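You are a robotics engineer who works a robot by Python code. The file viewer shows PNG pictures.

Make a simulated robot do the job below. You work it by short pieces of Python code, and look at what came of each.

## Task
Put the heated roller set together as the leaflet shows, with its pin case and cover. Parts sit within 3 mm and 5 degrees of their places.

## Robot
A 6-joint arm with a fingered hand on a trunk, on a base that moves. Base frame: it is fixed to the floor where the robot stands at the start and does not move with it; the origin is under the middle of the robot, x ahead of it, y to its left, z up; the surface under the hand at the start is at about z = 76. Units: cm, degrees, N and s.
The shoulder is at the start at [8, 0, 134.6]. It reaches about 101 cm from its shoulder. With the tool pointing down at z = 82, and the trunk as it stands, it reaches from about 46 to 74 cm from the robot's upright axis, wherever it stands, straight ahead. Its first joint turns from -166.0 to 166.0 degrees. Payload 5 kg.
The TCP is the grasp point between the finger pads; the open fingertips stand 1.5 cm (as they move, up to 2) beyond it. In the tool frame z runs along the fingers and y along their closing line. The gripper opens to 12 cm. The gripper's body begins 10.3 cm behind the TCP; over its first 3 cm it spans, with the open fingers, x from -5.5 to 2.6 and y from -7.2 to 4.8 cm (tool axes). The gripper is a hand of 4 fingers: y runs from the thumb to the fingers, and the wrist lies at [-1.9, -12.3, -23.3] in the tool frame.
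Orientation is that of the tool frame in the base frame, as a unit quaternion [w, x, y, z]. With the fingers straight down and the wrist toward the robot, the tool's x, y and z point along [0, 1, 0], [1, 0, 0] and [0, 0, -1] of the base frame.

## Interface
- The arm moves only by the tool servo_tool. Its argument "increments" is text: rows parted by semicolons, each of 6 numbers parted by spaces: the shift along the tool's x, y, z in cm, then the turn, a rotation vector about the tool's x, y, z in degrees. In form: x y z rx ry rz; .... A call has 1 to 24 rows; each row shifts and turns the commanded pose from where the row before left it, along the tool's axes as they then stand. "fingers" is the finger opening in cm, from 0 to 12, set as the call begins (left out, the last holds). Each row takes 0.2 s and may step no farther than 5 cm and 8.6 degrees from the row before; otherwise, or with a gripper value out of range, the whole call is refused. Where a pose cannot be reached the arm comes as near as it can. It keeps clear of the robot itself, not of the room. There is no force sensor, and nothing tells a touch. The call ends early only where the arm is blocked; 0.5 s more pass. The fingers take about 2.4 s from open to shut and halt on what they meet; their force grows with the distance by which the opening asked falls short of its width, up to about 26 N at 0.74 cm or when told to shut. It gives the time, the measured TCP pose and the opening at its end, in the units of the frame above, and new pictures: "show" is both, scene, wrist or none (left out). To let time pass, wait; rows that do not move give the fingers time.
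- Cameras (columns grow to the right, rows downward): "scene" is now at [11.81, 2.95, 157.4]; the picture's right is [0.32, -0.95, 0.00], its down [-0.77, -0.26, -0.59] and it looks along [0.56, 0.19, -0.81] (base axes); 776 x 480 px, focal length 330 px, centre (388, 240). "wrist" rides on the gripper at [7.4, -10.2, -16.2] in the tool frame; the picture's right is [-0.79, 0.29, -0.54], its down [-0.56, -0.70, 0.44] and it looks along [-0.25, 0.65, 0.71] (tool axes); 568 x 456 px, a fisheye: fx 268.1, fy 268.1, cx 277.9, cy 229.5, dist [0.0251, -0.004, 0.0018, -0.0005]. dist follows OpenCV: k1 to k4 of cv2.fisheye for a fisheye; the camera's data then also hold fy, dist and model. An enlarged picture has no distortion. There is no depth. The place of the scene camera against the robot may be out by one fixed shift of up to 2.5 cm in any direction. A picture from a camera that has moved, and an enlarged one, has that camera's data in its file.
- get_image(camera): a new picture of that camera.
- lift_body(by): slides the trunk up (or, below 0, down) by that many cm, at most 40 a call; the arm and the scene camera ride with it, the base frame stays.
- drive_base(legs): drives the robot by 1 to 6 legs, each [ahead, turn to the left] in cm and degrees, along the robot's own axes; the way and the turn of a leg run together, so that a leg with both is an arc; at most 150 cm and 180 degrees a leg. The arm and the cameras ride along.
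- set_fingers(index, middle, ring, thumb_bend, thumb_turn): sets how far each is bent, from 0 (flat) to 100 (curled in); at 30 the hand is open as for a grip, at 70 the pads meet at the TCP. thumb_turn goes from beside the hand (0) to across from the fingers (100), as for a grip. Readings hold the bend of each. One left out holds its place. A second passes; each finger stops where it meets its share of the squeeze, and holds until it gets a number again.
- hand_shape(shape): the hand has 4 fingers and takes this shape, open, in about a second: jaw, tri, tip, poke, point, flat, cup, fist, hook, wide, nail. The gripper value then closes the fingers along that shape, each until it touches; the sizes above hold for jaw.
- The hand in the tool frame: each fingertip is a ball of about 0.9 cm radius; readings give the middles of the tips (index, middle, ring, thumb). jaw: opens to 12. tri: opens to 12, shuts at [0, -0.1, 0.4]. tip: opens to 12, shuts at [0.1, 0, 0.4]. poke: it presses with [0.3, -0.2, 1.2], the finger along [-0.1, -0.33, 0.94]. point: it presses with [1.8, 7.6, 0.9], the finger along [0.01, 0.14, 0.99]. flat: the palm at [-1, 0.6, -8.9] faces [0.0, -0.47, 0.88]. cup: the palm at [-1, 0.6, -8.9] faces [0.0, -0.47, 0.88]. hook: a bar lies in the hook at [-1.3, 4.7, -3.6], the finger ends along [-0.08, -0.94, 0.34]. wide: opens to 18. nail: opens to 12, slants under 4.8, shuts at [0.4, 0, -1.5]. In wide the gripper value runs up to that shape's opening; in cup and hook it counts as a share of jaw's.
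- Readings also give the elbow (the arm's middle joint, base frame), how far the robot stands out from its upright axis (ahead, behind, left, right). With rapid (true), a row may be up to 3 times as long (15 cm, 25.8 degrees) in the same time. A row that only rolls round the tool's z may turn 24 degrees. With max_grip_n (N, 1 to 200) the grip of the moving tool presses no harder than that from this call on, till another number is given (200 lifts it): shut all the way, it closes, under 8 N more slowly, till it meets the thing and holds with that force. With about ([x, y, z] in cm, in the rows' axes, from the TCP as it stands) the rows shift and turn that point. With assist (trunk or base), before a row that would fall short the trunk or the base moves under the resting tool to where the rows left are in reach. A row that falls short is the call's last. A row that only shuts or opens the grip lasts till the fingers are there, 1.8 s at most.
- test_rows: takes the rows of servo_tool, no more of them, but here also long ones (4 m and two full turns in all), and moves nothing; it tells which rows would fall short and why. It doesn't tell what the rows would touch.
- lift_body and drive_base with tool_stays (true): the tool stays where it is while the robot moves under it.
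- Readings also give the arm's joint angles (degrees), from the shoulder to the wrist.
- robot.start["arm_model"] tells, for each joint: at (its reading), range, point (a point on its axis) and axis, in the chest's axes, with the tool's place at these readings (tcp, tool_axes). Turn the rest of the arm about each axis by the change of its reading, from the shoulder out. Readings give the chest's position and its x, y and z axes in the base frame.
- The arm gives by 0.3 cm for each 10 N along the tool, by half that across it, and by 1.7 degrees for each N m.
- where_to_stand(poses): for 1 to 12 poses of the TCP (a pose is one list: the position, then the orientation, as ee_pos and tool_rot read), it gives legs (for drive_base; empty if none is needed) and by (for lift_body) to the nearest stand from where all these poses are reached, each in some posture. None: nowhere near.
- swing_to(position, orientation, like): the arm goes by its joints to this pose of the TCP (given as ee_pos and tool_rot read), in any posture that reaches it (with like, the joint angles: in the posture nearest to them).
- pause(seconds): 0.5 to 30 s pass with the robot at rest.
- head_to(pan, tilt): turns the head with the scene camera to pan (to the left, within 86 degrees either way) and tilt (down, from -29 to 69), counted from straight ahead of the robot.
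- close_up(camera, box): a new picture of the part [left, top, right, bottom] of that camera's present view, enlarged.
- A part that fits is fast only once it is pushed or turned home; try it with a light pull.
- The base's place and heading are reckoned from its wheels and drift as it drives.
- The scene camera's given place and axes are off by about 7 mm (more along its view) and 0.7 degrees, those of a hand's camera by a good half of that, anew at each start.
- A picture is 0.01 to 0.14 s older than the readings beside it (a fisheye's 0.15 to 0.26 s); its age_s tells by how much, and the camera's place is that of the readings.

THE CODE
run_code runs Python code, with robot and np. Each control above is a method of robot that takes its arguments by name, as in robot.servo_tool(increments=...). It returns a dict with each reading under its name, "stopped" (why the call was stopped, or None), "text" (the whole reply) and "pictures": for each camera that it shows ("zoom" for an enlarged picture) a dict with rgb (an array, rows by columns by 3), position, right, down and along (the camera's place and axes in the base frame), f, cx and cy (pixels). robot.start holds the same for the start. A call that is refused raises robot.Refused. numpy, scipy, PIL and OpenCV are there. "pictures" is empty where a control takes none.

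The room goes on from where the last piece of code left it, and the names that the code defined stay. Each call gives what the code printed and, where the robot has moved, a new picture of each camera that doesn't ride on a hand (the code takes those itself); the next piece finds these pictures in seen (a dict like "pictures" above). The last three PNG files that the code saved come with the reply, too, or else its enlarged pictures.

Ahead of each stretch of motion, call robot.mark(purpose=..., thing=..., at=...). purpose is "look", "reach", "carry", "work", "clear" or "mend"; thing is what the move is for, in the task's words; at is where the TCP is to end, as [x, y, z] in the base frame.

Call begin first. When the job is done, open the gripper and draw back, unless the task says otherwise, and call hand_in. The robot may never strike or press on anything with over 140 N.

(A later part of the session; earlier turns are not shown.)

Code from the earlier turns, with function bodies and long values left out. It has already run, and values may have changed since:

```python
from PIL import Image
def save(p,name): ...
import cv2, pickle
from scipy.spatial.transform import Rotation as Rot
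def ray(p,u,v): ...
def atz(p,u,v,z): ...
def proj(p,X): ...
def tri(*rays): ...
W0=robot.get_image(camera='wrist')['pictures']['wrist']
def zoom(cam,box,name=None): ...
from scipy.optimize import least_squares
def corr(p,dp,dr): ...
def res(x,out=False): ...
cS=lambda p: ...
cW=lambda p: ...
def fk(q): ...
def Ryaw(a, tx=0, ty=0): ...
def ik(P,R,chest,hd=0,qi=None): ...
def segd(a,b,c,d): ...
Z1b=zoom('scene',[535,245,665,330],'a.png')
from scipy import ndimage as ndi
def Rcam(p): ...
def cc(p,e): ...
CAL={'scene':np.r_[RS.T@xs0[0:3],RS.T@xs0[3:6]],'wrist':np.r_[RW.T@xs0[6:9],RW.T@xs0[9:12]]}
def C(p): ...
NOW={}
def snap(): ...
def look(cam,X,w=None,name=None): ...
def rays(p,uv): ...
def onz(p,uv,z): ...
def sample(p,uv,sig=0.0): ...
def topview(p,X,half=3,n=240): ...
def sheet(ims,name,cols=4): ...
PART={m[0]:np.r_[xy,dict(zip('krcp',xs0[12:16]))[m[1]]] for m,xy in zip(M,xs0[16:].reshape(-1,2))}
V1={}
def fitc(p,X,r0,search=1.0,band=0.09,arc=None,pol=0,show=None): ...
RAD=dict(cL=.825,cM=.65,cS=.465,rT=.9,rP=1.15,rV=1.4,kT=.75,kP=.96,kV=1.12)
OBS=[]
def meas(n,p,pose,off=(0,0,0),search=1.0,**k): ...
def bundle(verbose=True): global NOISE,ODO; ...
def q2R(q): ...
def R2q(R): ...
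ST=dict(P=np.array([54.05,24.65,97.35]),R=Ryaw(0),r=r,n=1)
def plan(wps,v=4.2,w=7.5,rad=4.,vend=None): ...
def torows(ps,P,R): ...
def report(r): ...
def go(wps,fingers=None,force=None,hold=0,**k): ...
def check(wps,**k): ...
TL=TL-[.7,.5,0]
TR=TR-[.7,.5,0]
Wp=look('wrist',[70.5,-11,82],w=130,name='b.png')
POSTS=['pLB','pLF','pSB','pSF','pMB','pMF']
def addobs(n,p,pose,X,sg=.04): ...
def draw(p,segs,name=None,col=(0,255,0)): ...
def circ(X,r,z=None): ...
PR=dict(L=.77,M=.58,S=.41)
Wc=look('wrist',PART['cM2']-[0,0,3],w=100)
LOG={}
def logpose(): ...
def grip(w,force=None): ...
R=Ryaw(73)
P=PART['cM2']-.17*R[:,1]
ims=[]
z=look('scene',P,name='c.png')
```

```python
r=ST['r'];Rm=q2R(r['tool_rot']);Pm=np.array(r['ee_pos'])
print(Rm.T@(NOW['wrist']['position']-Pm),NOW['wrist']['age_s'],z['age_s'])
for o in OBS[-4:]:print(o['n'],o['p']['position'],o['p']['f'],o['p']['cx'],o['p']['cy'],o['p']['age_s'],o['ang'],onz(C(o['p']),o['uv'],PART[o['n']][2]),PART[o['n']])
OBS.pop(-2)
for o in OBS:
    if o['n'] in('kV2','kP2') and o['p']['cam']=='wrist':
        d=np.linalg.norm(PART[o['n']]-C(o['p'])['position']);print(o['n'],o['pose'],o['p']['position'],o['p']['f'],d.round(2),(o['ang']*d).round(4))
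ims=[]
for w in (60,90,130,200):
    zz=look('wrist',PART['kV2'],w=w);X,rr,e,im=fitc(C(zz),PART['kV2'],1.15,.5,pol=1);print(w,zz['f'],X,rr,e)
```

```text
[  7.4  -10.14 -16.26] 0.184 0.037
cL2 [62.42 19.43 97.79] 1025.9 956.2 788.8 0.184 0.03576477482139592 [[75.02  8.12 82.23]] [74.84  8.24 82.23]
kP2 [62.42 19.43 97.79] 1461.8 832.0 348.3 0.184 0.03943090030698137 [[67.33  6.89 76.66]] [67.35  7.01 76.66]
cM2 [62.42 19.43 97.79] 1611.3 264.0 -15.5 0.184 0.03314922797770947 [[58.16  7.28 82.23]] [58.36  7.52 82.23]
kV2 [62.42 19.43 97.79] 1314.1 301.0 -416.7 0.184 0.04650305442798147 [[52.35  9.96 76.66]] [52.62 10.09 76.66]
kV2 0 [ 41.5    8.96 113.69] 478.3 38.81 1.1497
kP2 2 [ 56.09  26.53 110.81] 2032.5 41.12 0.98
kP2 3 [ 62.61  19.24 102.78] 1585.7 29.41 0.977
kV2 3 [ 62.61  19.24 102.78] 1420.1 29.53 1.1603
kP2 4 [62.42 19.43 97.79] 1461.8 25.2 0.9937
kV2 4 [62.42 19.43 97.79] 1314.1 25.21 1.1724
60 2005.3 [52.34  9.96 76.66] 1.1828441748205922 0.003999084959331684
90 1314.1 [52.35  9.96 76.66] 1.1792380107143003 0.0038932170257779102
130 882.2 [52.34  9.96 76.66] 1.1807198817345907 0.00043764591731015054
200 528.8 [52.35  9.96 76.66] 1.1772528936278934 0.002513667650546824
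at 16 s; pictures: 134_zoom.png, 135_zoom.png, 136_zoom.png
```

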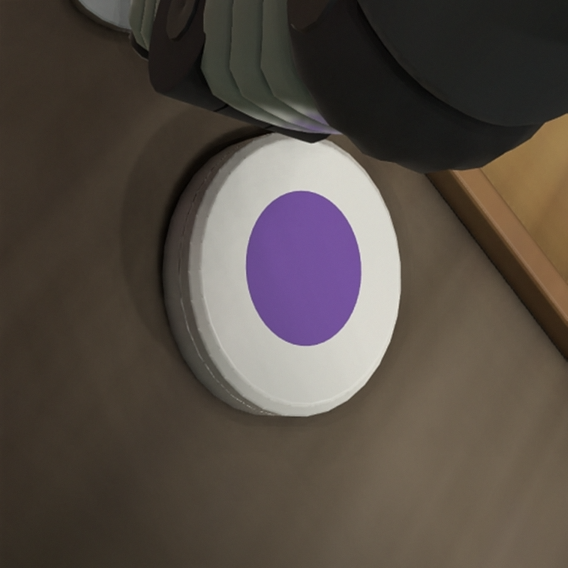

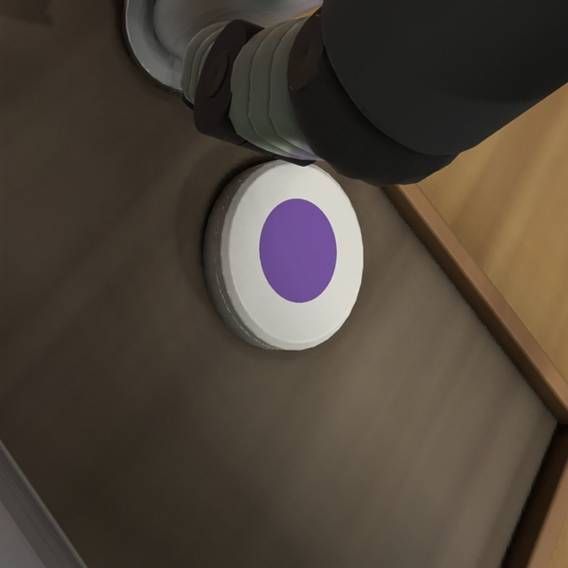

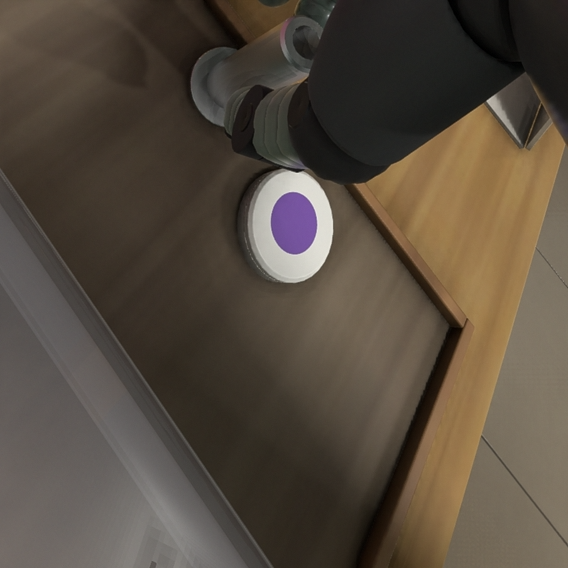

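```python
ims=[]
meas('rP2',look('wrist',PART['rP2'],w=70),ST['n'],search=.6)
bundle()
# fingertips against the picture
def toolcam(p):
    r=ST['r'];Rm=q2R(r['tool_rot']);Pm=np.array(r['ee_pos']);return Pm,Rm
def ball(p,X,r):
    d=X-C(p)['position'];d/=np.linalg.norm(d);a=np.cross(d,[0,0,1]);a/=np.linalg.norm(a);b=np.cross(d,a);t=np.linspace(0,2*np.pi,40)[:,None]
    return X+r*(a*np.cos(t)+b*np.sin(t))
Wf=look('wrist',P,w=110)
draw(Wf,[ball(Wf,Pm+Rm@np.array(t),.9) for t in ST['r']['fingertips']]+[circ(PART['cM2'],.635),circ(PART['cM2'],1.85,PART['cM2'][2]-6.43)],'a.png')
print(Rm.T@(PART['cM2']-Pm))
```

```text
rms 0.47 worst [('pMF', 'w', 3, np.float64(1.0)), ('rP2', 'w', 3, np.float64(1.0)), ('pMF', 's', 1, np.float64(0.9))]
heights {'c': 82.71, 'k': 77.24, 'p': 84.96, 'r': 81.68} [0.36 0.38 0.36 0.36]
scene [-0.44  0.89  1.63  0.06 -0.5  -0.26] +- [0.22 0.25 0.44 0.08 0.17 0.22]
wrist [ 0.13  0.3  -0.17 -0.08  0.11  0.2 ] +- [0.21 0.18 0.24 0.16 0.14 0.2 ]
odo [0.81 0.14 0.2 ]
noise
 [[ 0.    0.01  0.08 -0.15  0.19  0.2 ]
 [-0.    0.01 -0.06  0.06 -0.1  -0.01]
 [ 0.01 -0.    0.    0.   -0.02 -0.08]
 [ 0.06  0.   -0.18  0.15 -0.01 -0.24]
 [-0.07 -0.    0.1  -0.07 -0.    0.15]]
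cL1 [58.23 42.37 82.71] [0.18 0.2 ]
cL2 [74.37  8.42 82.71] [0.21 0.17]
cM1 [72.9  34.65 82.71] [0.22 0.2 ]
cM2 [58.16  7.7  82.71] [0.12 0.11]
cS1 [75.41 39.92 82.71] [0.25 0.23]
cS2 [59.85 35.76 82.71] [0.16 0.17]
kP1 [58.02 50.5  77.24] [0.21 0.25]
kP2 [66.99  7.21 77.24] [0.17 0.14]
kT1 [73.08 51.85 77.24] [0.27 0.28]
kT2 [49.75 37.05 77.24] [0.14 0.17]
kV1 [75.35 45.23 77.24] [0.26 0.25]
kV2 [52.51 10.22 77.24] [0.1  0.09]
pLB [73.35 -4.43 84.96] [0.22 0.2 ]
pLF [66.53 -3.77 84.96] [0.18 0.18]
pMB [ 72.25 -15.9   84.96] [0.24 0.25]
pMF [ 65.42 -15.24  84.96] [0.21 0.24]
pSB [ 72.71 -10.25  84.96] [0.23 0.23]
pSF [65.95 -9.58 84.96] [0.19 0.21]
rP1 [66.58 50.14 81.68] [0.24 0.26]
rP2 [77.21 18.33 81.68] [0.23 0.17]
rT1 [78.61 49.86 81.68] [0.29 0.29]
rT2 [55.28 35.56 81.68] [0.15 0.16]
rV1 [67.3  43.91 81.68] [0.22 0.23]
rV2 [66.78 34.57 81.68] [0.19 0.18]
[-0.02 -0.1  -1.18]
at 16 s; pictures: a.png
```

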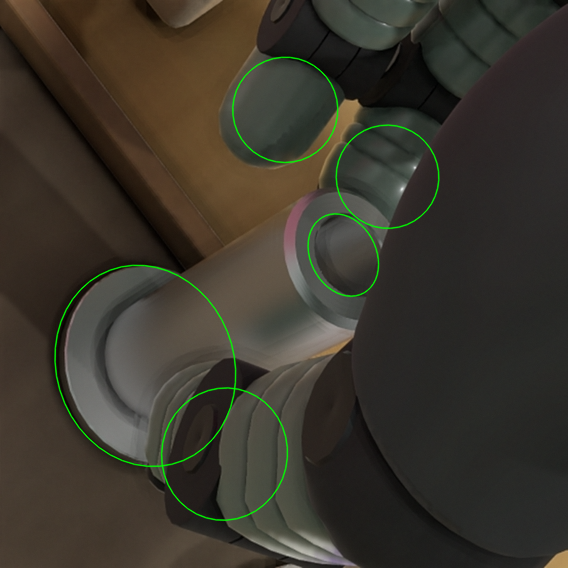

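```python
grip(0,force=12);logpose();snap()
Wg=look('wrist',P,w=130,name='a.png');z=look('scene',P,name='b.png')
```

```text
t 17.6 at [58.22  7.6  81.56] err [-0.09 -0.08  0.16] [ 0.08  0.24 -0.2 ] w 1.38 chest z 134.59 
tips [[1.08, 1.39, 0.52], [-1.1, 1.64, 0.53], [-3.25, -0.82, -6.51], [0.01, -1.88, 0.47]]
at 18 s; pictures: scene, a.png, b.png
```

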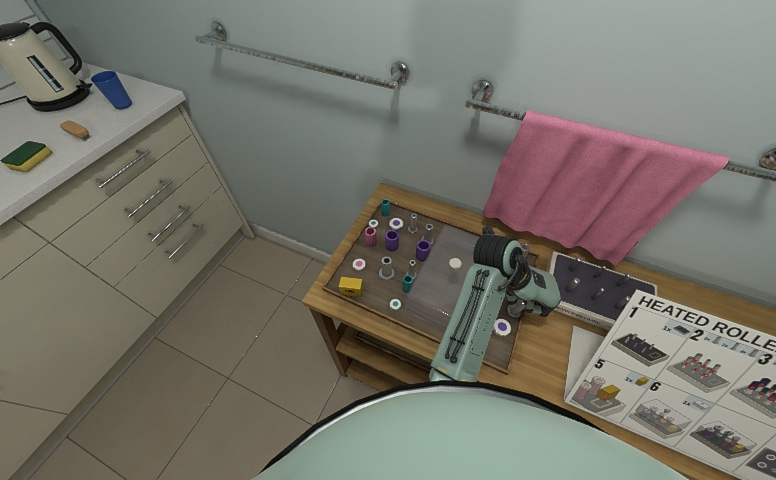

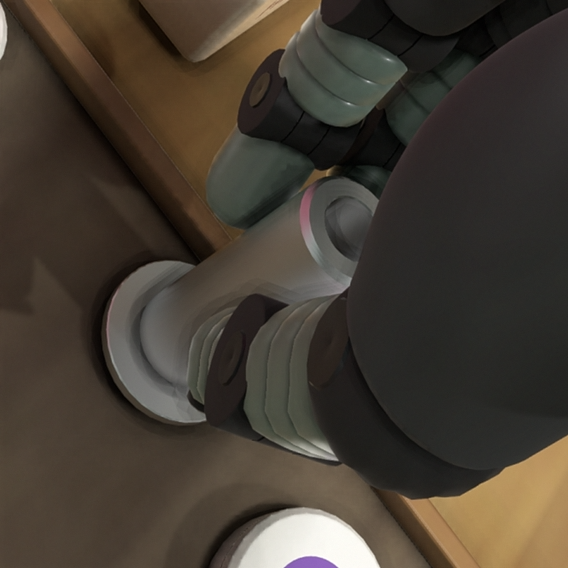

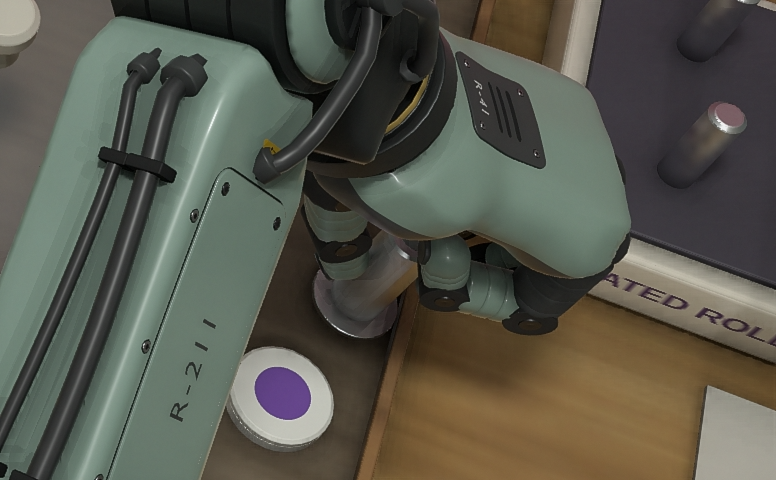

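```python
print('towel corner',tri(ray(C(Wp),208,178),ray(C(Z1b),474,119)))
save(NOW['wrist'],'c.png')
Wt2=look('wrist',[78,-5,88],w=260,name='a.png')
St2=look('scene',[79,0,92],w=260,name='b.png')
```

```text
towel corner (array([ 77.32, -15.18,  80.61]), [0.06872008285406209, 0.06872008285406091])
at 18 s; pictures: c.png, a.png, b.png
```

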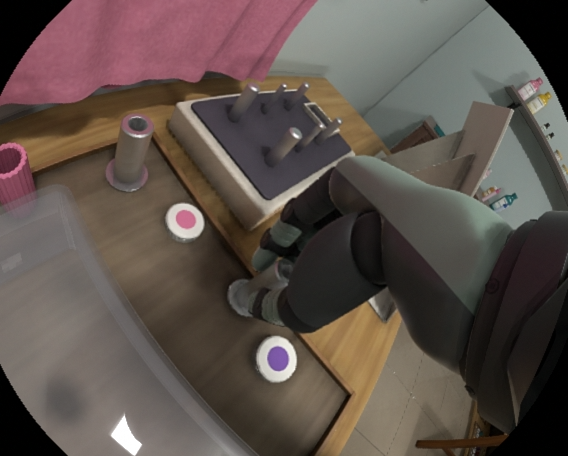

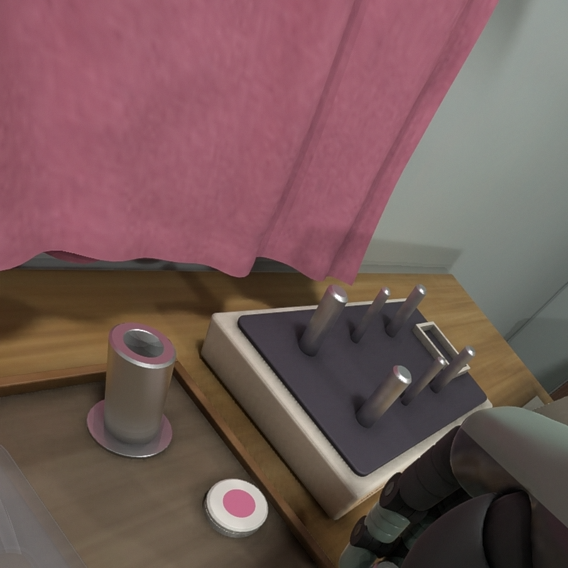

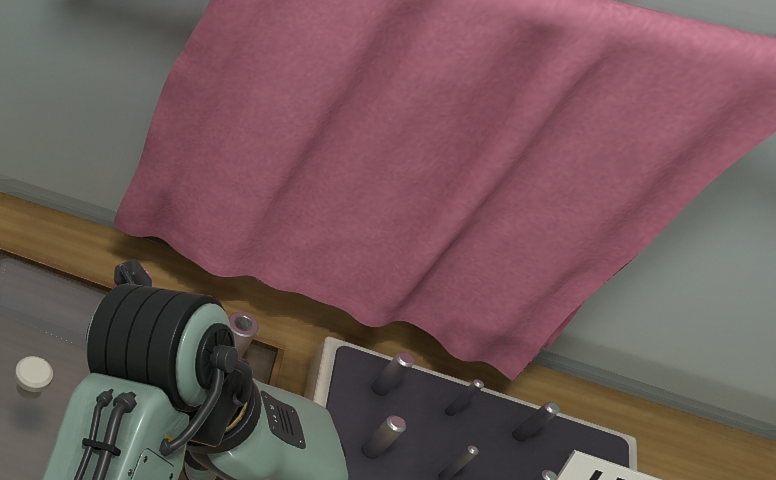

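```python
print('fold',tri(ray(C(Wt2),243,277),ray(C(St2),378,326)))
t=tri(ray(C(NOW['wrist']),474,102),ray(C(Z1b),594,250));print('TL',t,TL)
TR=TR+t[0]-TL;TL=t[0]
R=Ryaw(75);P0=ST['P'].copy();tg=PART['pMB']
# flange bottom is about 5.3 below the TCP
wp=[(P0+[0,0,9],ST['R']),([65,-4,94.5],R),([tg[0],tg[1],94],R)]
check(wp)
robot.mark(purpose='carry',thing='a medium core, onto the back medium post',at=[tg[0],tg[1],85])
go(wp,rad=6);logpose();snap();save(NOW['wrist'],'c.png')
Wh=look('wrist',ST['P']-[0,0,6],w=130,name='a.png');Sh=look('scene',ST['P']-[0,0,6],name='b.png');print(ST['r']['fingertips'])
```

```text
fold (array([80.05, -3.99, 80.32]), [0.021147398746275147, 0.021147398746309304])
TL (array([57.52, -8.32, 99.44]), [0.16251378284525567, 0.16251378284523504]) [ 56.2  -6.9 101.5]
rows 11 ik err 0.00 leaflet 16.8 maxstep 8 [ 26.  43.   0.  71. -27. -88.  44.]
t 20.2 at [ 72.43 -16.04  93.92] err [ 0.18 -0.14 -0.08] [ 0.13 -0.1   0.06] w 1.29 chest z 134.59 
[[1.13, 1.31, 0.34], [-1.13, 1.58, 0.46], [-3.27, -0.47, -7.84], [0.04, -1.63, 0.28]]
at 20 s; pictures: scene, c.png, a.png, b.png
```

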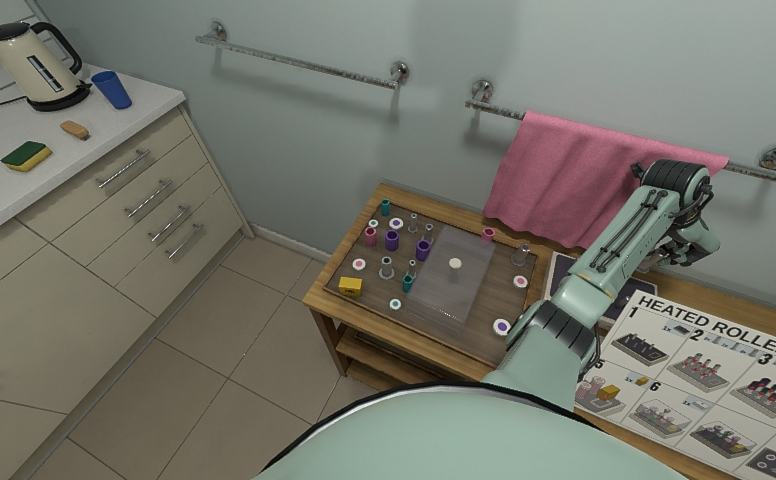

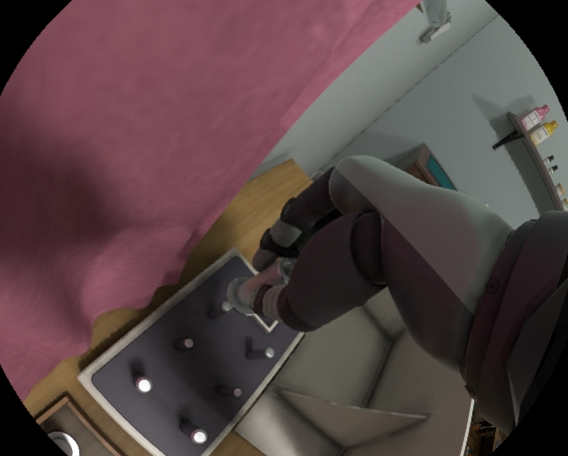

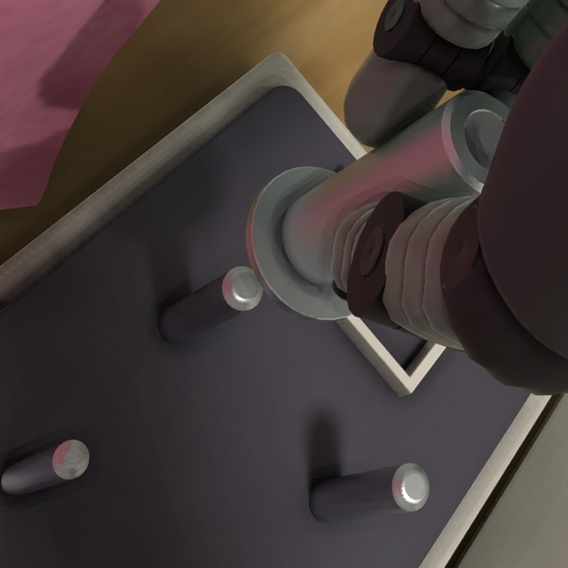

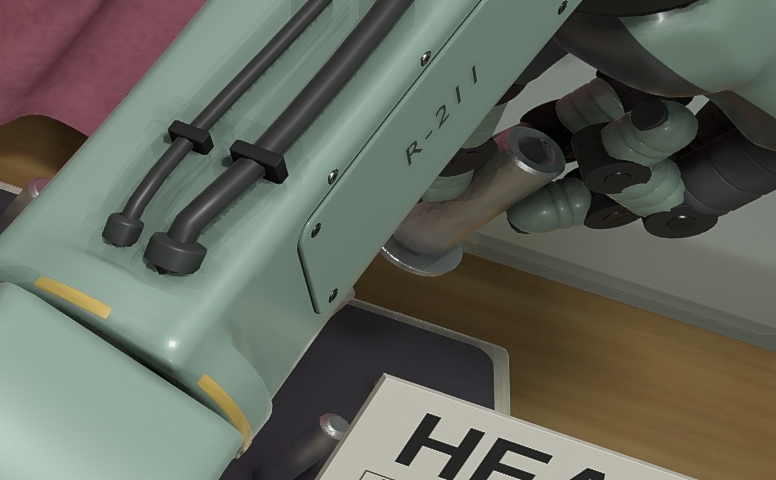

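```python
ims=[]
PZ={}
for n in POSTS:
    zz=look('wrist',PART[n],w=60);PZ[n]=zz
    X,rr,e,im=fitc(C(zz),PART[n]-[0,0,.2],PR[n[1]],.6,band=.06,pol=-1);print(n,X,rr,e);ims.append(cv2.resize(im,(260,260)))
sheet(ims,'a.png',6)
```

```text
pLB [73.44 -4.21 84.76] 0.7526548945641761 0.0024805539147578965
pLF [66.61 -3.59 84.76] 0.7521867406353739 0.004167956455773455
pSB [ 72.91 -10.05  84.76] 0.40075550976760727 0.0043480530977354475
pSF [66.08 -9.42 84.76] 0.40003301571782834 0.0006718200887988594
pMB [ 72.4  -15.68  84.76] 0.568820759911992 0.004740587080311656
pMF [ 65.57 -15.05  84.76] 0.5704901206622762 0.0036347479212783898
at 20 s; pictures: a.png
```

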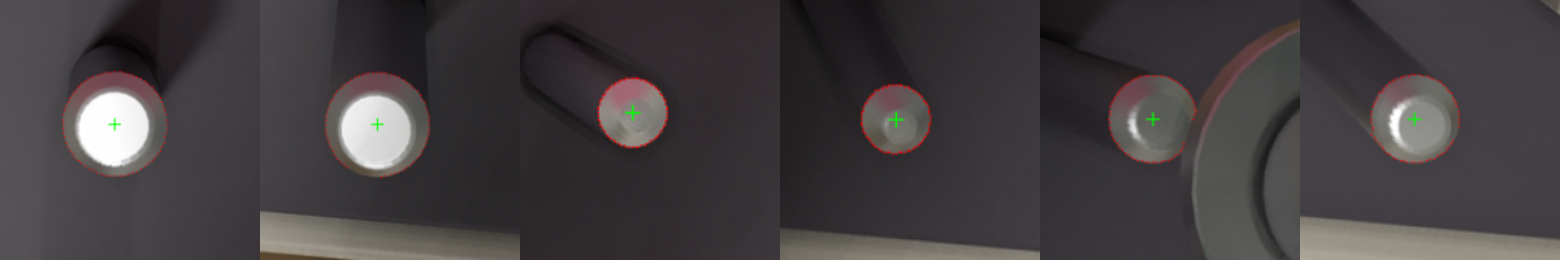

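```python
PR=dict(L=.75,M=.57,S=.40)
def measposts(names=POSTS,add=True,pol=-1):
    out={}
    for n in names:
        zz=look('wrist',PART[n],w=60)
        try:X,rr,e,im=fitc(C(zz),PART[n]-[0,0,.2],PR[n[1]],.6,band=.06,pol=pol)
        except Exception as ex:print(n,'fail');continue
        ok=abs(rr/PR[n[1]]-1)<.05 and e<.012
        print(n,X,'r %.3f e %.3f'%(rr,e),X[:2]-PART[n][:2],ok);ims.append(im)
        if ok:
            out[n]=X
            if add:addobs(n,zz,ST['n'],X+[0,0,.2],.02)
    return out
ims=[];po=measposts();meas('cL2',look('wrist',PART['cL2'],w=70),ST['n'],search=.6)
NS=np.array([.1,.1,.1,.12,.12,.12])
bundle()
def edgefit(views,curves,x0,prior,rng=(14,7,3,3),name=None):
    """views: corrected pictures; curves(x,k): list of (Nx3 points, polarity) for view k"""
    x=np.array(x0,float);x0=x.copy();G=[]
    for p in views:
        b=cv2.GaussianBlur(p['rgb'].astype(np.float32),(0,0),1.0);G.append(b)
    for R_ in rng:
        E=[]
        for k,p in enumerate(views):
            Ek=[]
            for pts,pol in curves(x,k):
                uv=proj(p,pts);t=np.gradient(uv,axis=0);t/=np.linalg.norm(t,axis=1)[:,None];nn=np.c_[t[:,1],-t[:,0]]
                s=np.arange(-R_-1,R_+1.01,.25);Q=uv[:,None]+nn[:,None]*s[None,:,None]
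                I=np.stack([ndi.map_coordinates(G[k][...,c],[Q[...,1],Q[...,0]],order=1,mode='nearest') for c in range(3)],-1)
                g=np.linalg.norm(I[:,8:]-I[:,:-8],axis=2);ss=s[4:-4]
                g=ndi.uniform_filter1d(g,3,axis=0)*np.exp(-.5*(ss/R_)**2*.7)
                j=g.argmax(1);w=np.clip(g.max(1)/10,0,1)*((j>0)&(j<len(ss)-1))
                Ek.append((uv+nn*ss[j][:,None],nn,w))
            E.append(Ek)
        def f(v):
            r=[(v-x0)/prior]
            for k,p in enumerate(views):
                for (pts,pol),(e,nn,w) in zip(curves(v,k),E[k]):r.append(((proj(p,pts)-e)*nn).sum(1)*w)
            return np.concatenate(r)
        s=least_squares(f,x,loss='cauchy',f_scale=max(.7,R_/6));x=s.x
    out=[]
    for k,p in enumerate(views):
        im=p['rgb'].astype(np.uint8).copy()
        for (pts,pol),(e,nn,w) in zip(curves(x,k),E[k]):
            for a in proj(p,pts):cv2.circle(im,tuple(np.round(a*16).astype(int)),14,(0,255,0),-1,cv2.LINE_AA,4)
        out.append(im)
    if name:sheet(out,name,2)
    return x,np.median(np.abs(s.fun[len(x):]))
def arc(c,ax,r,a0,a1,xref,n=None):
    ax=ax/np.linalg.norm(ax);e1=xref-ax*(xref@ax);e1/=np.linalg.norm(e1);e2=np.cross(ax,e1)
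    t=np.radians(np.linspace(a0,a1,n or int(abs(a1-a0)/6)+2))[:,None];return c+r*(e1*np.cos(t)+e2*np.sin(t))
def sil(c0,c1,r,cam,side,t0=0,t1=1,n=20):
    ax=(c1-c0)/np.linalg.norm(c1-c0);d=cam-c0;d-=ax*(d@ax);D=np.linalg.norm(d);d/=D;b=np.cross(ax,d)
    o=r*(d*r/D+side*b*np.sqrt(1-(r/D)**2));return c0+o+np.linspace(t0,t1,n)[:,None]*(c1-c0)
def measured(): r=ST['r'];return np.array(r['ee_pos']),q2R(r['tool_rot'])
CAMT=np.array([7.4,-10.2,-16.2])
def intool(p):
    """the corrected wrist picture, with the camera in the tool frame"""
    q=dict(p);q['position']=CAMT.copy();q['right'],q['down'],q['along']=RWT.T;return cc(q,CAL['wrist'])
Pm,Rm=measured();RWT=Ryaw(0).T@Rcam(W0);print(RWT.T,Rm.T@Rcam(Wh))
Wh2=look('wrist',ST['P']-[0,0,3],w=90)
pt=intool(Wh2);im=Wh2['rgb'].copy();ex=np.array([1.,0,0]);ez=np.array([0,0,1.])
for S in [arc(np.array([-.19,0,-1.15]),ez,.635,0,360,ex),arc(np.array([-.19,0,-1]),ez,1.05,0,360,ex),arc(np.array([-.19,0,5.25]),ez,1.82,0,300,ex)]:
    cv2.polylines(im,[np.round(proj(pt,S)).astype(np.int32)],False,(0,255,0),1)
Image.fromarray(im).save('a.png')
```

```text
pLB [73.44 -4.21 84.76] r 0.753 e 0.004 [0.09 0.22] True
pLF [66.61 -3.59 84.76] r 0.752 e 0.005 [0.07 0.18] True
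pSB [ 72.91 -10.05  84.76] r 0.400 e 0.004 [0.2 0.2] True
pSF [66.08 -9.42 84.76] r 0.400 e 0.004 [0.13 0.16] True
pMB [ 72.4  -15.68  84.76] r 0.569 e 0.005 [0.14 0.22] True
pMF [ 65.57 -15.05  84.76] r 0.571 e 0.004 [0.14 0.19] True
rms 0.45 worst [('pSB', 's', 1, np.float64(1.6)), ('pLB', 'w', 3, np.float64(1.0)), ('pMF', 'w', 3, np.float64(0.9))]
heights {'c': 82.78, 'k': 77.31, 'p': 85.01, 'r': 81.74} [0.34 0.35 0.34 0.34]
scene [-0.31  0.94  1.7   0.07 -0.61 -0.43] +- [0.18 0.25 0.34 0.08 0.13 0.16]
wrist [ 0.14  0.33 -0.18  0.03  0.05  0.08] +- [0.2  0.18 0.24 0.13 0.12 0.15]
odo [0.73 0.11 0.19]
noise
 [[ 0.01  0.01  0.09 -0.16  0.17  0.18]
 [ 0.    0.03 -0.05  0.07 -0.13 -0.03]
 [-0.   -0.01 -0.01  0.01 -0.05 -0.11]
 [ 0.05  0.01 -0.22  0.17 -0.05 -0.27]
 [-0.09 -0.01  0.06 -0.07 -0.02  0.13]
 [ 0.03  0.01  0.05 -0.    0.11  0.07]]
cL1 [58.14 42.36 82.78] [0.17 0.17]
cL2 [74.36  8.54 82.78] [0.16 0.14]
cM1 [72.81 34.71 82.78] [0.18 0.17]
cM2 [58.19  7.76 82.78] [0.11 0.1 ]
cS1 [75.29 39.98 82.78] [0.2  0.19]
cS2 [59.77 35.77 82.78] [0.15 0.15]
kP1 [57.9  50.48 77.31] [0.19 0.2 ]
kP2 [67.01  7.3  77.31] [0.14 0.12]
kT1 [72.93 51.88 77.31] [0.22 0.23]
kT2 [49.7  37.03 77.31] [0.14 0.15]
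kV1 [75.22 45.28 77.31] [0.21 0.21]
kV2 [52.54 10.26 77.31] [0.1 0.1]
pLB [73.38 -4.29 85.01] [0.16 0.15]
pLF [66.57 -3.67 85.01] [0.14 0.13]
pMB [ 72.35 -15.74  85.01] [0.17 0.17]
pMF [ 65.53 -15.11  85.01] [0.15 0.15]
pSB [ 72.83 -10.11  85.01] [0.16 0.15]
pSF [66.04 -9.49 85.01] [0.15 0.14]
rP1 [66.44 50.15 81.74] [0.2  0.21]
rP2 [77.17 18.44 81.74] [0.18 0.15]
rT1 [78.45 49.91 81.74] [0.23 0.23]
rT2 [55.22 35.56 81.74] [0.14 0.15]
rV1 [67.19 43.93 81.74] [0.19 0.19]
rV2 [66.7  34.61 81.74] [0.17 0.16]
[[-0.79  0.29 -0.54]
 [-0.56 -0.7   0.44]
 [-0.25  0.65  0.71]] [[-0.79 -0.56 -0.25]
 [ 0.29 -0.7   0.65]
 [-0.54  0.44  0.72]]
at 20 s; pictures: a.png
```

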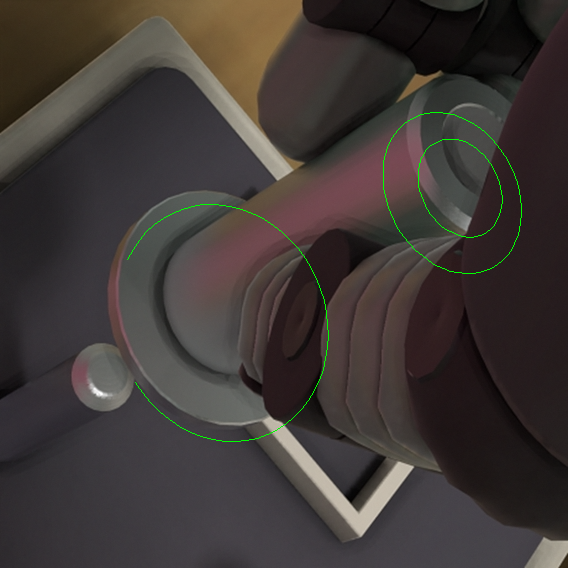

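```python
def CP(p,pose):
    return cc(p,CAL['wrist']+NOISE[pose]) if p['cam']=='wrist' else C(p)
UP=np.array([0,0,1.]);EX=np.array([1.,0,0])
def az(cam,c): d=cam-c;d[2]=0;return d/np.linalg.norm(d)
DIM={}
def standing_core(n,p,name,rt,rf):
    top=PART[n];cam=p['position'];e=az(cam.copy(),top)
    def cur(v,k):
        c=np.r_[v[:2],top[2]];b=c-UP*v[2]
        return [(arc(c,UP,v[5],0,360,e),0),(sil(c,b,v[3],cam,1,.1,.6),0),(sil(c,b,v[3],cam,-1,.1,.6),0),(arc(b,UP,v[4],95,135,e),0),(arc(b,UP,v[4],-135,-95,e),0),(arc(b-UP*v[6],UP,v[4],-80,80,e),0)]
    x,err=edgefit([p],cur,[top[0],top[1],6.35,rt,rf,RAD[n[:2]],.25],np.array([.3,.3,.3,.2,.2,.1,.1])*.3,rng=(8,5,3,3),name=name);print(n,x.round(3).tolist(),err);return x
np.set_printoptions(precision=3)
x=standing_core('cM2',CP(Wc,3),'a.png',1.07,1.82)
x=standing_core('cL1',CP(look('scene',PART['cL1']),0),'b.png',1.32,2.1)
x=standing_core('cS1',CP(look('scene',PART['cS1']),0),'c.png',.82,1.5)
```

```text
cM2 [58.195, 7.766, 6.308, 1.105, 1.801, 0.626, -0.03] 0.2404704717509459
cL1 [58.134, 42.366, 6.137, 1.347, 2.056, 0.808, 0.242] 0.18650764246378476
cS1 [75.276, 40.002, 6.156, 0.851, 1.396, 0.454, 0.24] 0.22169341435315187
at 20 s; pictures: a.png, b.png, c.png
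```

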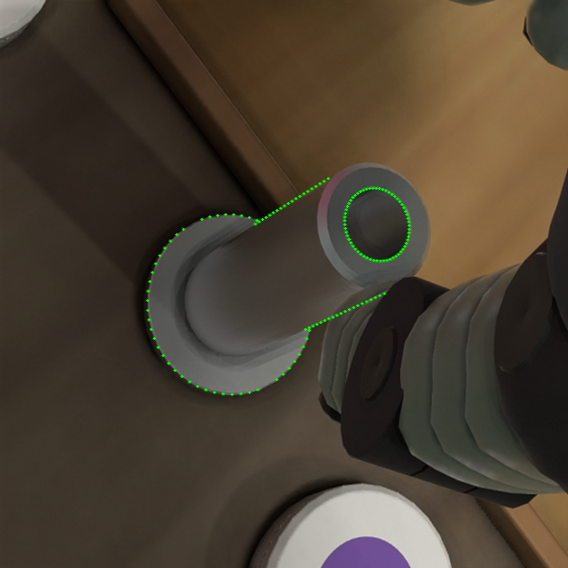

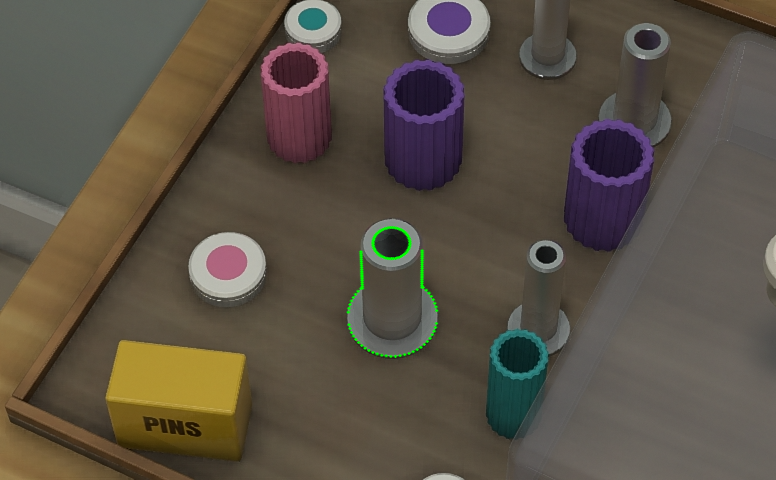

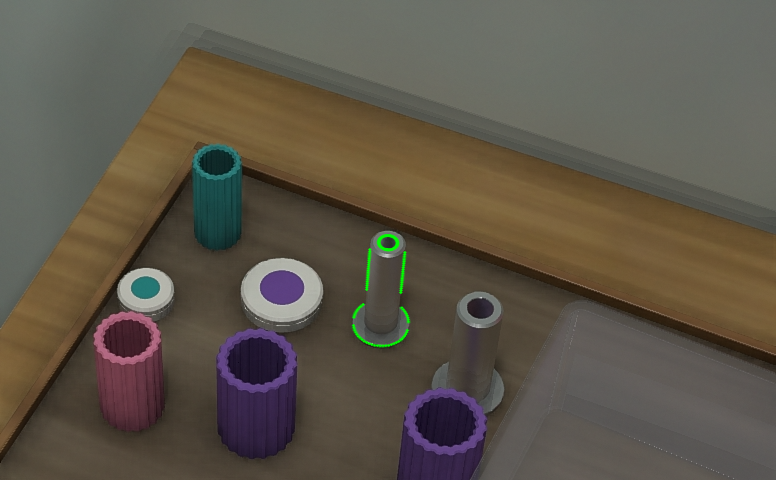

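```python
CORE=dict(L=(1.35,2.05,.81),M=(1.10,1.78,.63),S=(.85,1.40,.46));HC=6.4
def axis(v): a=np.array([v[3],v[4],1.]);return a/np.linalg.norm(a)
def corecurves(sz,views,wa=(-85,70),sa=None):
    rt,rf,rb=CORE[sz]
    def cur(v,k):
        p=views[k];cam=p['position'];b=v[:3];a=axis(v);t=b+a*HC;e=az(cam.copy(),b)
        if p['cam']=='wrist':
            return [(arc(b,a,rf,wa[0],wa[1],e),0),(arc(b+a*.25,a,rf,-128,-95,e),0),(sil(b,t,rt,cam,-1,.3,.9),0),(arc(t-a*.15,a,rt,-100,20,e),0),(arc(t,a,rt-.15,-70,20,e),0)]
        return [(arc(t,a,rb,0,360,e),0),(sil(b,t,rt,cam,1,.1,.9),0)]+([(arc(b,a,rf,sa[0],sa[1],e),0)] if sa else [])
    return cur
n_=ST['n'];views=[CP(Wh2,n_),CP(Sh,n_)]
b0=Pm+Rm@np.array([0,.2,5.2])
xw,err=edgefit(views[:1],corecurves('M',views),np.r_[b0,Rm[0,1]*.05,Rm[1,1]*.05],np.array([1,1,.15,.2,.2])*.3,rng=(25,12,6,3,3),name='b.png');print(xw,err)
x,err=edgefit(views,corecurves('M',views,sa=(-10,85)),xw,np.array([1,1,.3,.2,.2])*.3,rng=(8,6,3,3),name='a.png');print(x,err)
print('post',PART['pMB'],'bottom in tool',Rm.T@(x[:3]-Pm),'top',Rm.T@(x[:3]+axis(x)*HC-Pm),'tilt',np.degrees(x[3:]))
```

```text
[ 72.321 -16.03   88.735  -0.027  -0.103] 0.49606873371763677
[ 72.347 -15.937  88.943  -0.025  -0.091] 0.5277522315712655
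post [ 72.347 -15.735  85.009] bottom in tool [-0.064 -0.112  4.977] top [-0.357  0.398 -1.396] tilt [-1.448 -5.24 ]
at 20 s; pictures: b.png, a.png
```

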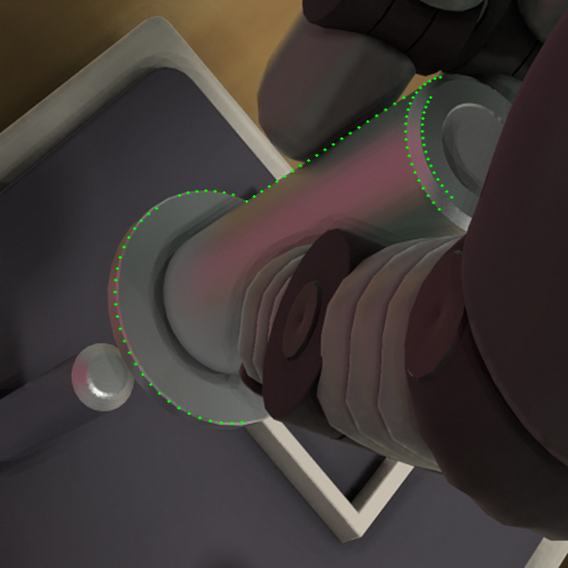

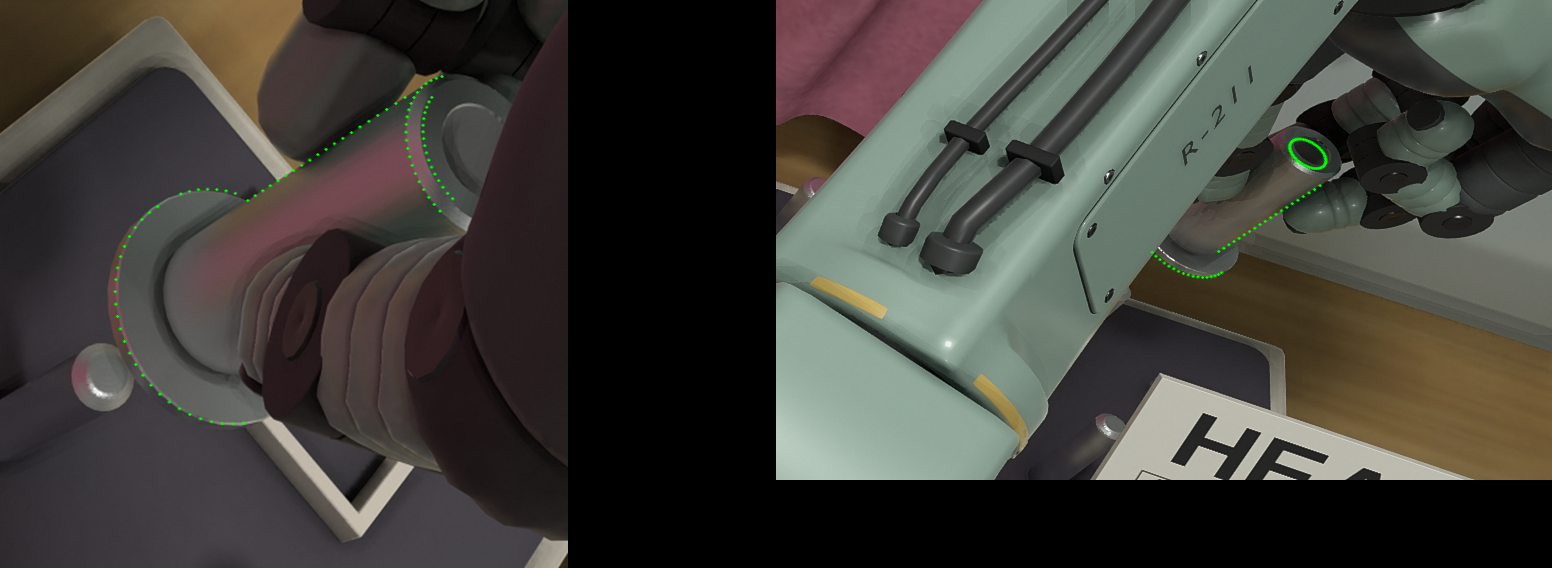

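```python
CORE=dict(L=(1.35,2.05,.81),M=(1.10,1.80,.63),S=(.85,1.40,.46));HC=6.45
def corecurves(sz,views,wa=(-85,70),sa=None):
    rt,rf,rb=CORE[sz]
    def cur(v,k):
        p=views[k];cam=p['position'];b=v[:3];a=axis(v);t=b+a*HC;e=az(cam.copy(),b)
        if p['cam']=='wrist':
            return [(arc(b,a,rf,-50,40,e),0),(arc(b+a*.22,a,rf,-128,wa[1],e),0),(sil(b,t,rt,cam,-1,.3,.9),0),(arc(t-a*.15,a,rt,-100,20,e),0),(arc(t,a,rt-.15,-70,20,e),0)]
        return [(arc(t,a,rb,0,360,e),0),(sil(b,t,rt,cam,1,.1,.9),0)]+([(arc(b,a,rf,sa[0],sa[1],e),0)] if sa else [])
    return cur
x0=x.copy();x0[2]-=.2
xw,err=edgefit(views[:1],corecurves('M',views),x0,np.array([1,1,.15,.2,.2])*.3,rng=(6,4,3,3));print(xw,err)
x,err=edgefit(views,corecurves('M',views,sa=(-10,85)),xw,np.array([1,1,.3,.2,.2])*.3,rng=(5,4,3,3),name='a.png');print(x,err)
print('post',PART['pMB'],'bottom in tool',Rm.T@(x[:3]-Pm),'top',Rm.T@(x[:3]+axis(x)*HC-Pm),'tilt',np.degrees(x[3:]))
# plate height from the posts' feet
im=draw(dict(PZ['pSB']),[circ(PART['pSB'],.4,z) for z in(79.8,)])
zz=look('wrist',PART['pMF']-[0,0,3],w=60);im2=zz['rgb'].astype(np.float32);im2=np.clip(im2*2.5,0,255).astype(np.uint8)
for z_ in (79.9,):cv2.polylines(im2,[np.round(proj(CP(zz,n_),circ(PART['pMF'],.57,z_))).astype(np.int32)],False,(0,255,0),1)
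Image.fromarray(im2).save('b.png')
```

```text
[ 72.392 -15.796  89.025  -0.026  -0.09 ] 0.2496268966964456
[ 72.371 -15.867  88.851  -0.028  -0.101] 0.3400471012096963
post [ 72.347 -15.735  85.009] bottom in tool [-0.023 -0.173  5.069] top [-0.352  0.395 -1.347] tilt [-1.614 -5.79 ]
at 20 s; pictures: a.png, b.png
```

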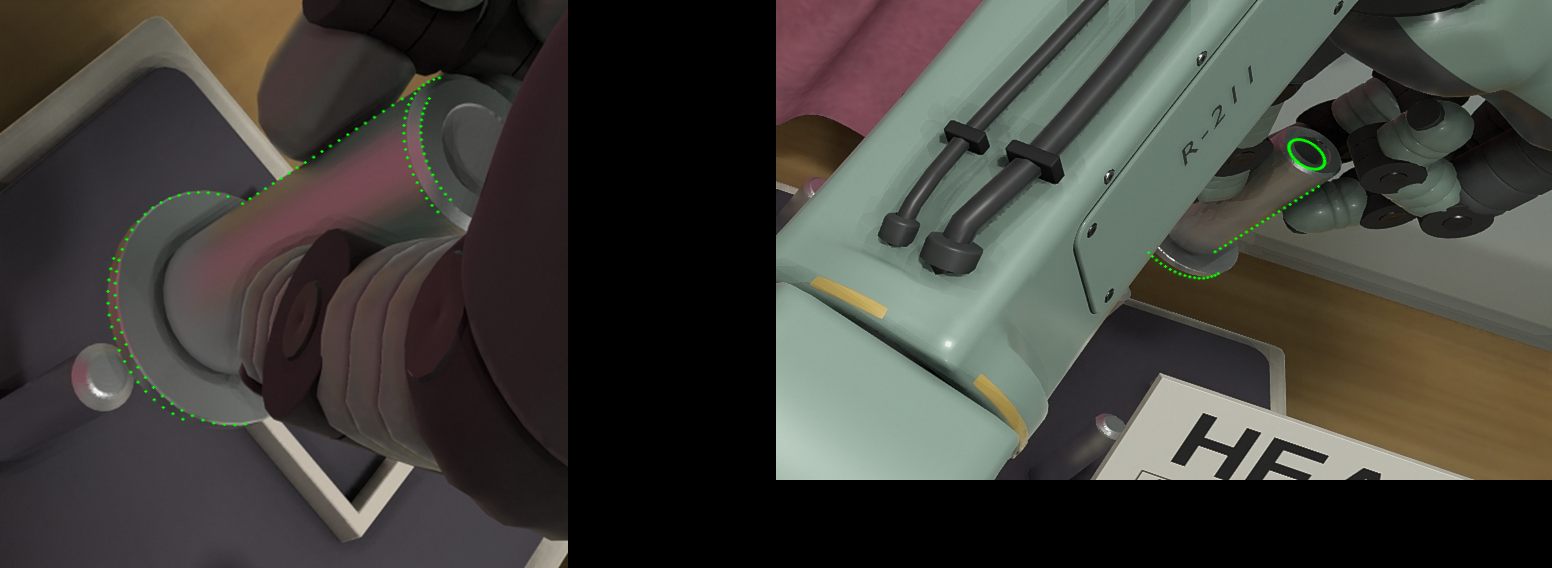

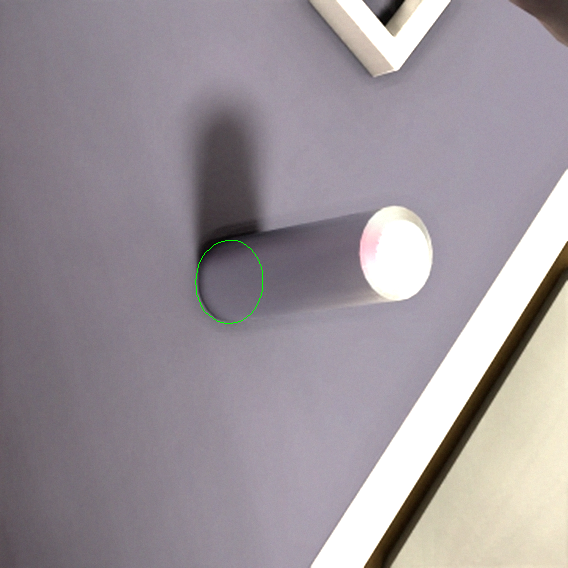

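```python
def aligned(b,a,tgt):
    v=np.cross(a,UP);dR=Rot.from_rotvec(v/np.linalg.norm(v)*np.arcsin(np.linalg.norm(v))).as_matrix()
    return np.array(tgt)+dR@(ST['P']-b),dR@ST['R']
xm=(x+xw)/2;xm[2]=x[2]
P,R=aligned(xm[:3],axis(xm),np.r_[PART['pMB'][:2],85.6]);print(P)
check([(P,R)]);go([(P,R)],v=2,w=4);logpose();snap()
ims=[];po=measposts(['pLB','pLF','pSB','pSF','pMF']);bundle(False);n_=ST['n'];print(NOISE[n_])
Wh2=look('wrist',ST['P']-[0,0,3],w=90);Sh=look('scene',ST['P']-[0,0,5]);views=[CP(Wh2,n_),CP(Sh,n_)]
x0=np.r_[PART['pMB'][:2],85.6,0,0]
xw,err=edgefit(views[:1],corecurves('M',views),x0,np.array([1,1,.15,.2,.2])*.3,rng=(14,6,4,3,3));print(xw,err)
x,err=edgefit(views,corecurves('M',views,sa=(-10,85)),xw,np.array([1,1,.3,.2,.2])*.3,rng=(5,4,3,3),name='a.png');print(x,err,PART['pMB'])
```

```text
[ 72.355 -15.313  90.734]
rows 3 ik err 0.00 leaflet 15.6 maxstep 3 [ 23.  40.   0.  69. -33. -83.  47.]
t 21.6 at [ 72.51 -15.46  90.78] err [ 0.155 -0.147  0.046] [ 0.056 -0.167 -0.031] w 1.29 chest z 134.59 
pLB [73.291 -4.228 84.809] r 0.750 e 0.004 [-0.091  0.063] True
pLF [66.475 -3.612 84.809] r 0.751 e 0.005 [-0.099  0.062] True
pSB [ 72.769 -10.039  84.809] r 0.399 e 0.001 [-0.065  0.074] True
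pSF [65.949 -9.423 84.809] r 0.398 e 0.005 [-0.093  0.064] True
pMF [ 65.446 -15.033  84.809] r 0.569 e 0.005 [-0.084  0.08 ] True
rms 0.44 worst [('pSB', 's', 1, np.float64(1.8)), ('pLB', 'w', 3, np.float64(1.1)), ('pSB', 'w', 3, np.float64(1.0))]
heights {'c': 82.8, 'k': 77.34, 'p': 85.03, 'r': 81.76} [0.333 0.339 0.33  0.335]
[-0.013 -0.043  0.012  0.035  0.014  0.025]
[ 72.289 -15.846  85.605  -0.003  -0.004] 0.13679642840631143
[ 72.294 -15.829  85.647  -0.003  -0.003] 0.2099651124342057 [ 72.296 -15.699  85.027]
at 22 s; pictures: scene, a.png
```

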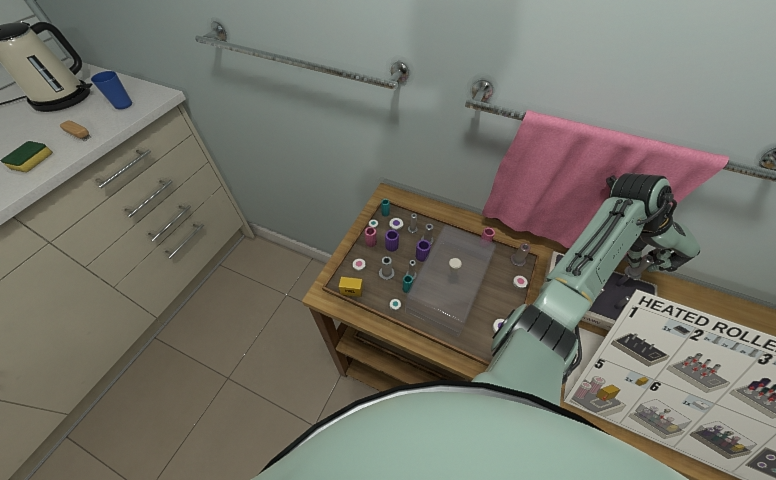

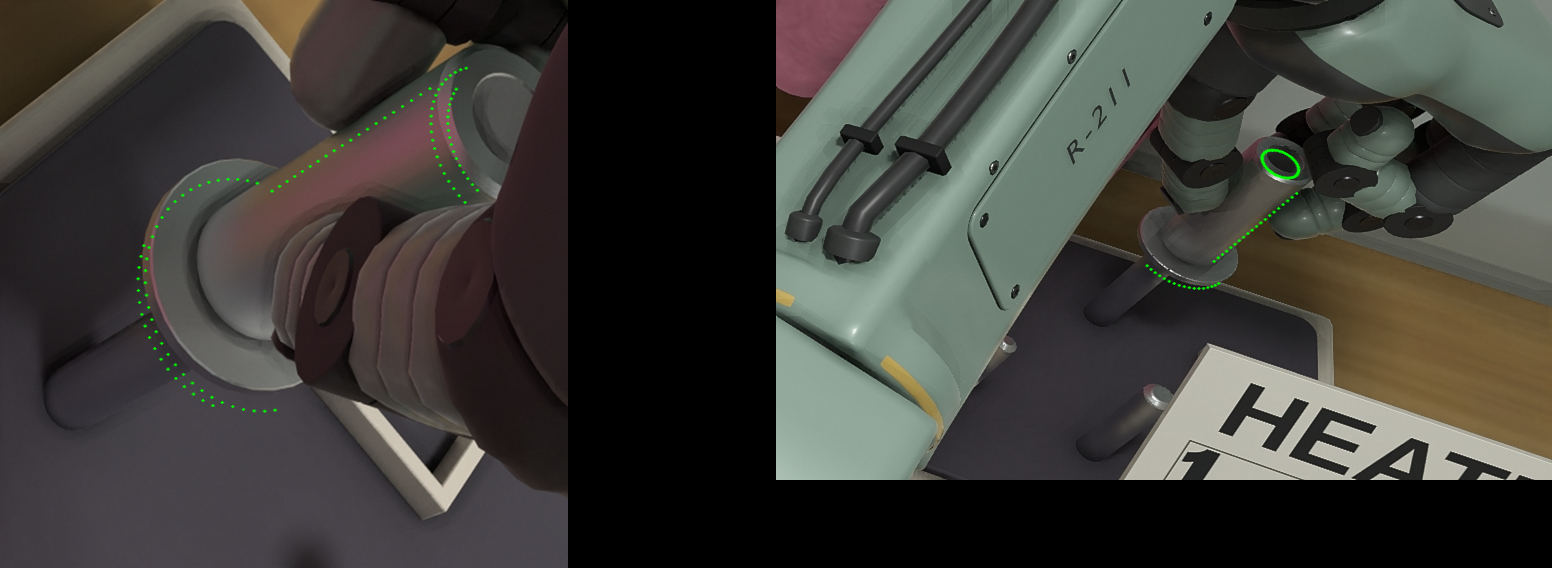

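```python
x0=np.r_[72.6,-15.8,85.6,0,0]
xw,err=edgefit(views[:1],corecurves('M',views),x0,np.array([1,1,.15,.2,.2])*.3,rng=(14,6,4,3,3));print(xw,err)
x,err=edgefit(views,corecurves('M',views,sa=(-85,85)),xw,np.array([1,1,.3,.2,.2])*.3,rng=(5,4,3,3));print(x,err,PART['pMB'])
ov=[]
for k,p in enumerate(views):
    im=np.clip(p['rgb']*1.5,0,255).astype(np.uint8)
    pt=PART['pMB'];ft=np.r_[pt[:2],80]
    for S in [c for c,_ in corecurves('M',views,sa=(-85,85))(x,k)]+[circ(ft,.57),sil(ft,pt,.57,p['position'],1),sil(ft,pt,.57,p['position'],-1)]:
        for a in proj(p,S):cv2.circle(im,tuple(np.round(a*16).astype(int)),12,(0,255,0),-1,cv2.LINE_AA,4)
    ov.append(im)
sheet(ov,'a.png',2)
```

```text
[ 72.461 -16.027  85.581  -0.002   0.009] 0.22403621878550528
[ 72.471 -15.99   85.663  -0.001   0.015] 0.3536713751886531 [ 72.296 -15.699  85.027]
at 22 s; pictures: a.png
```

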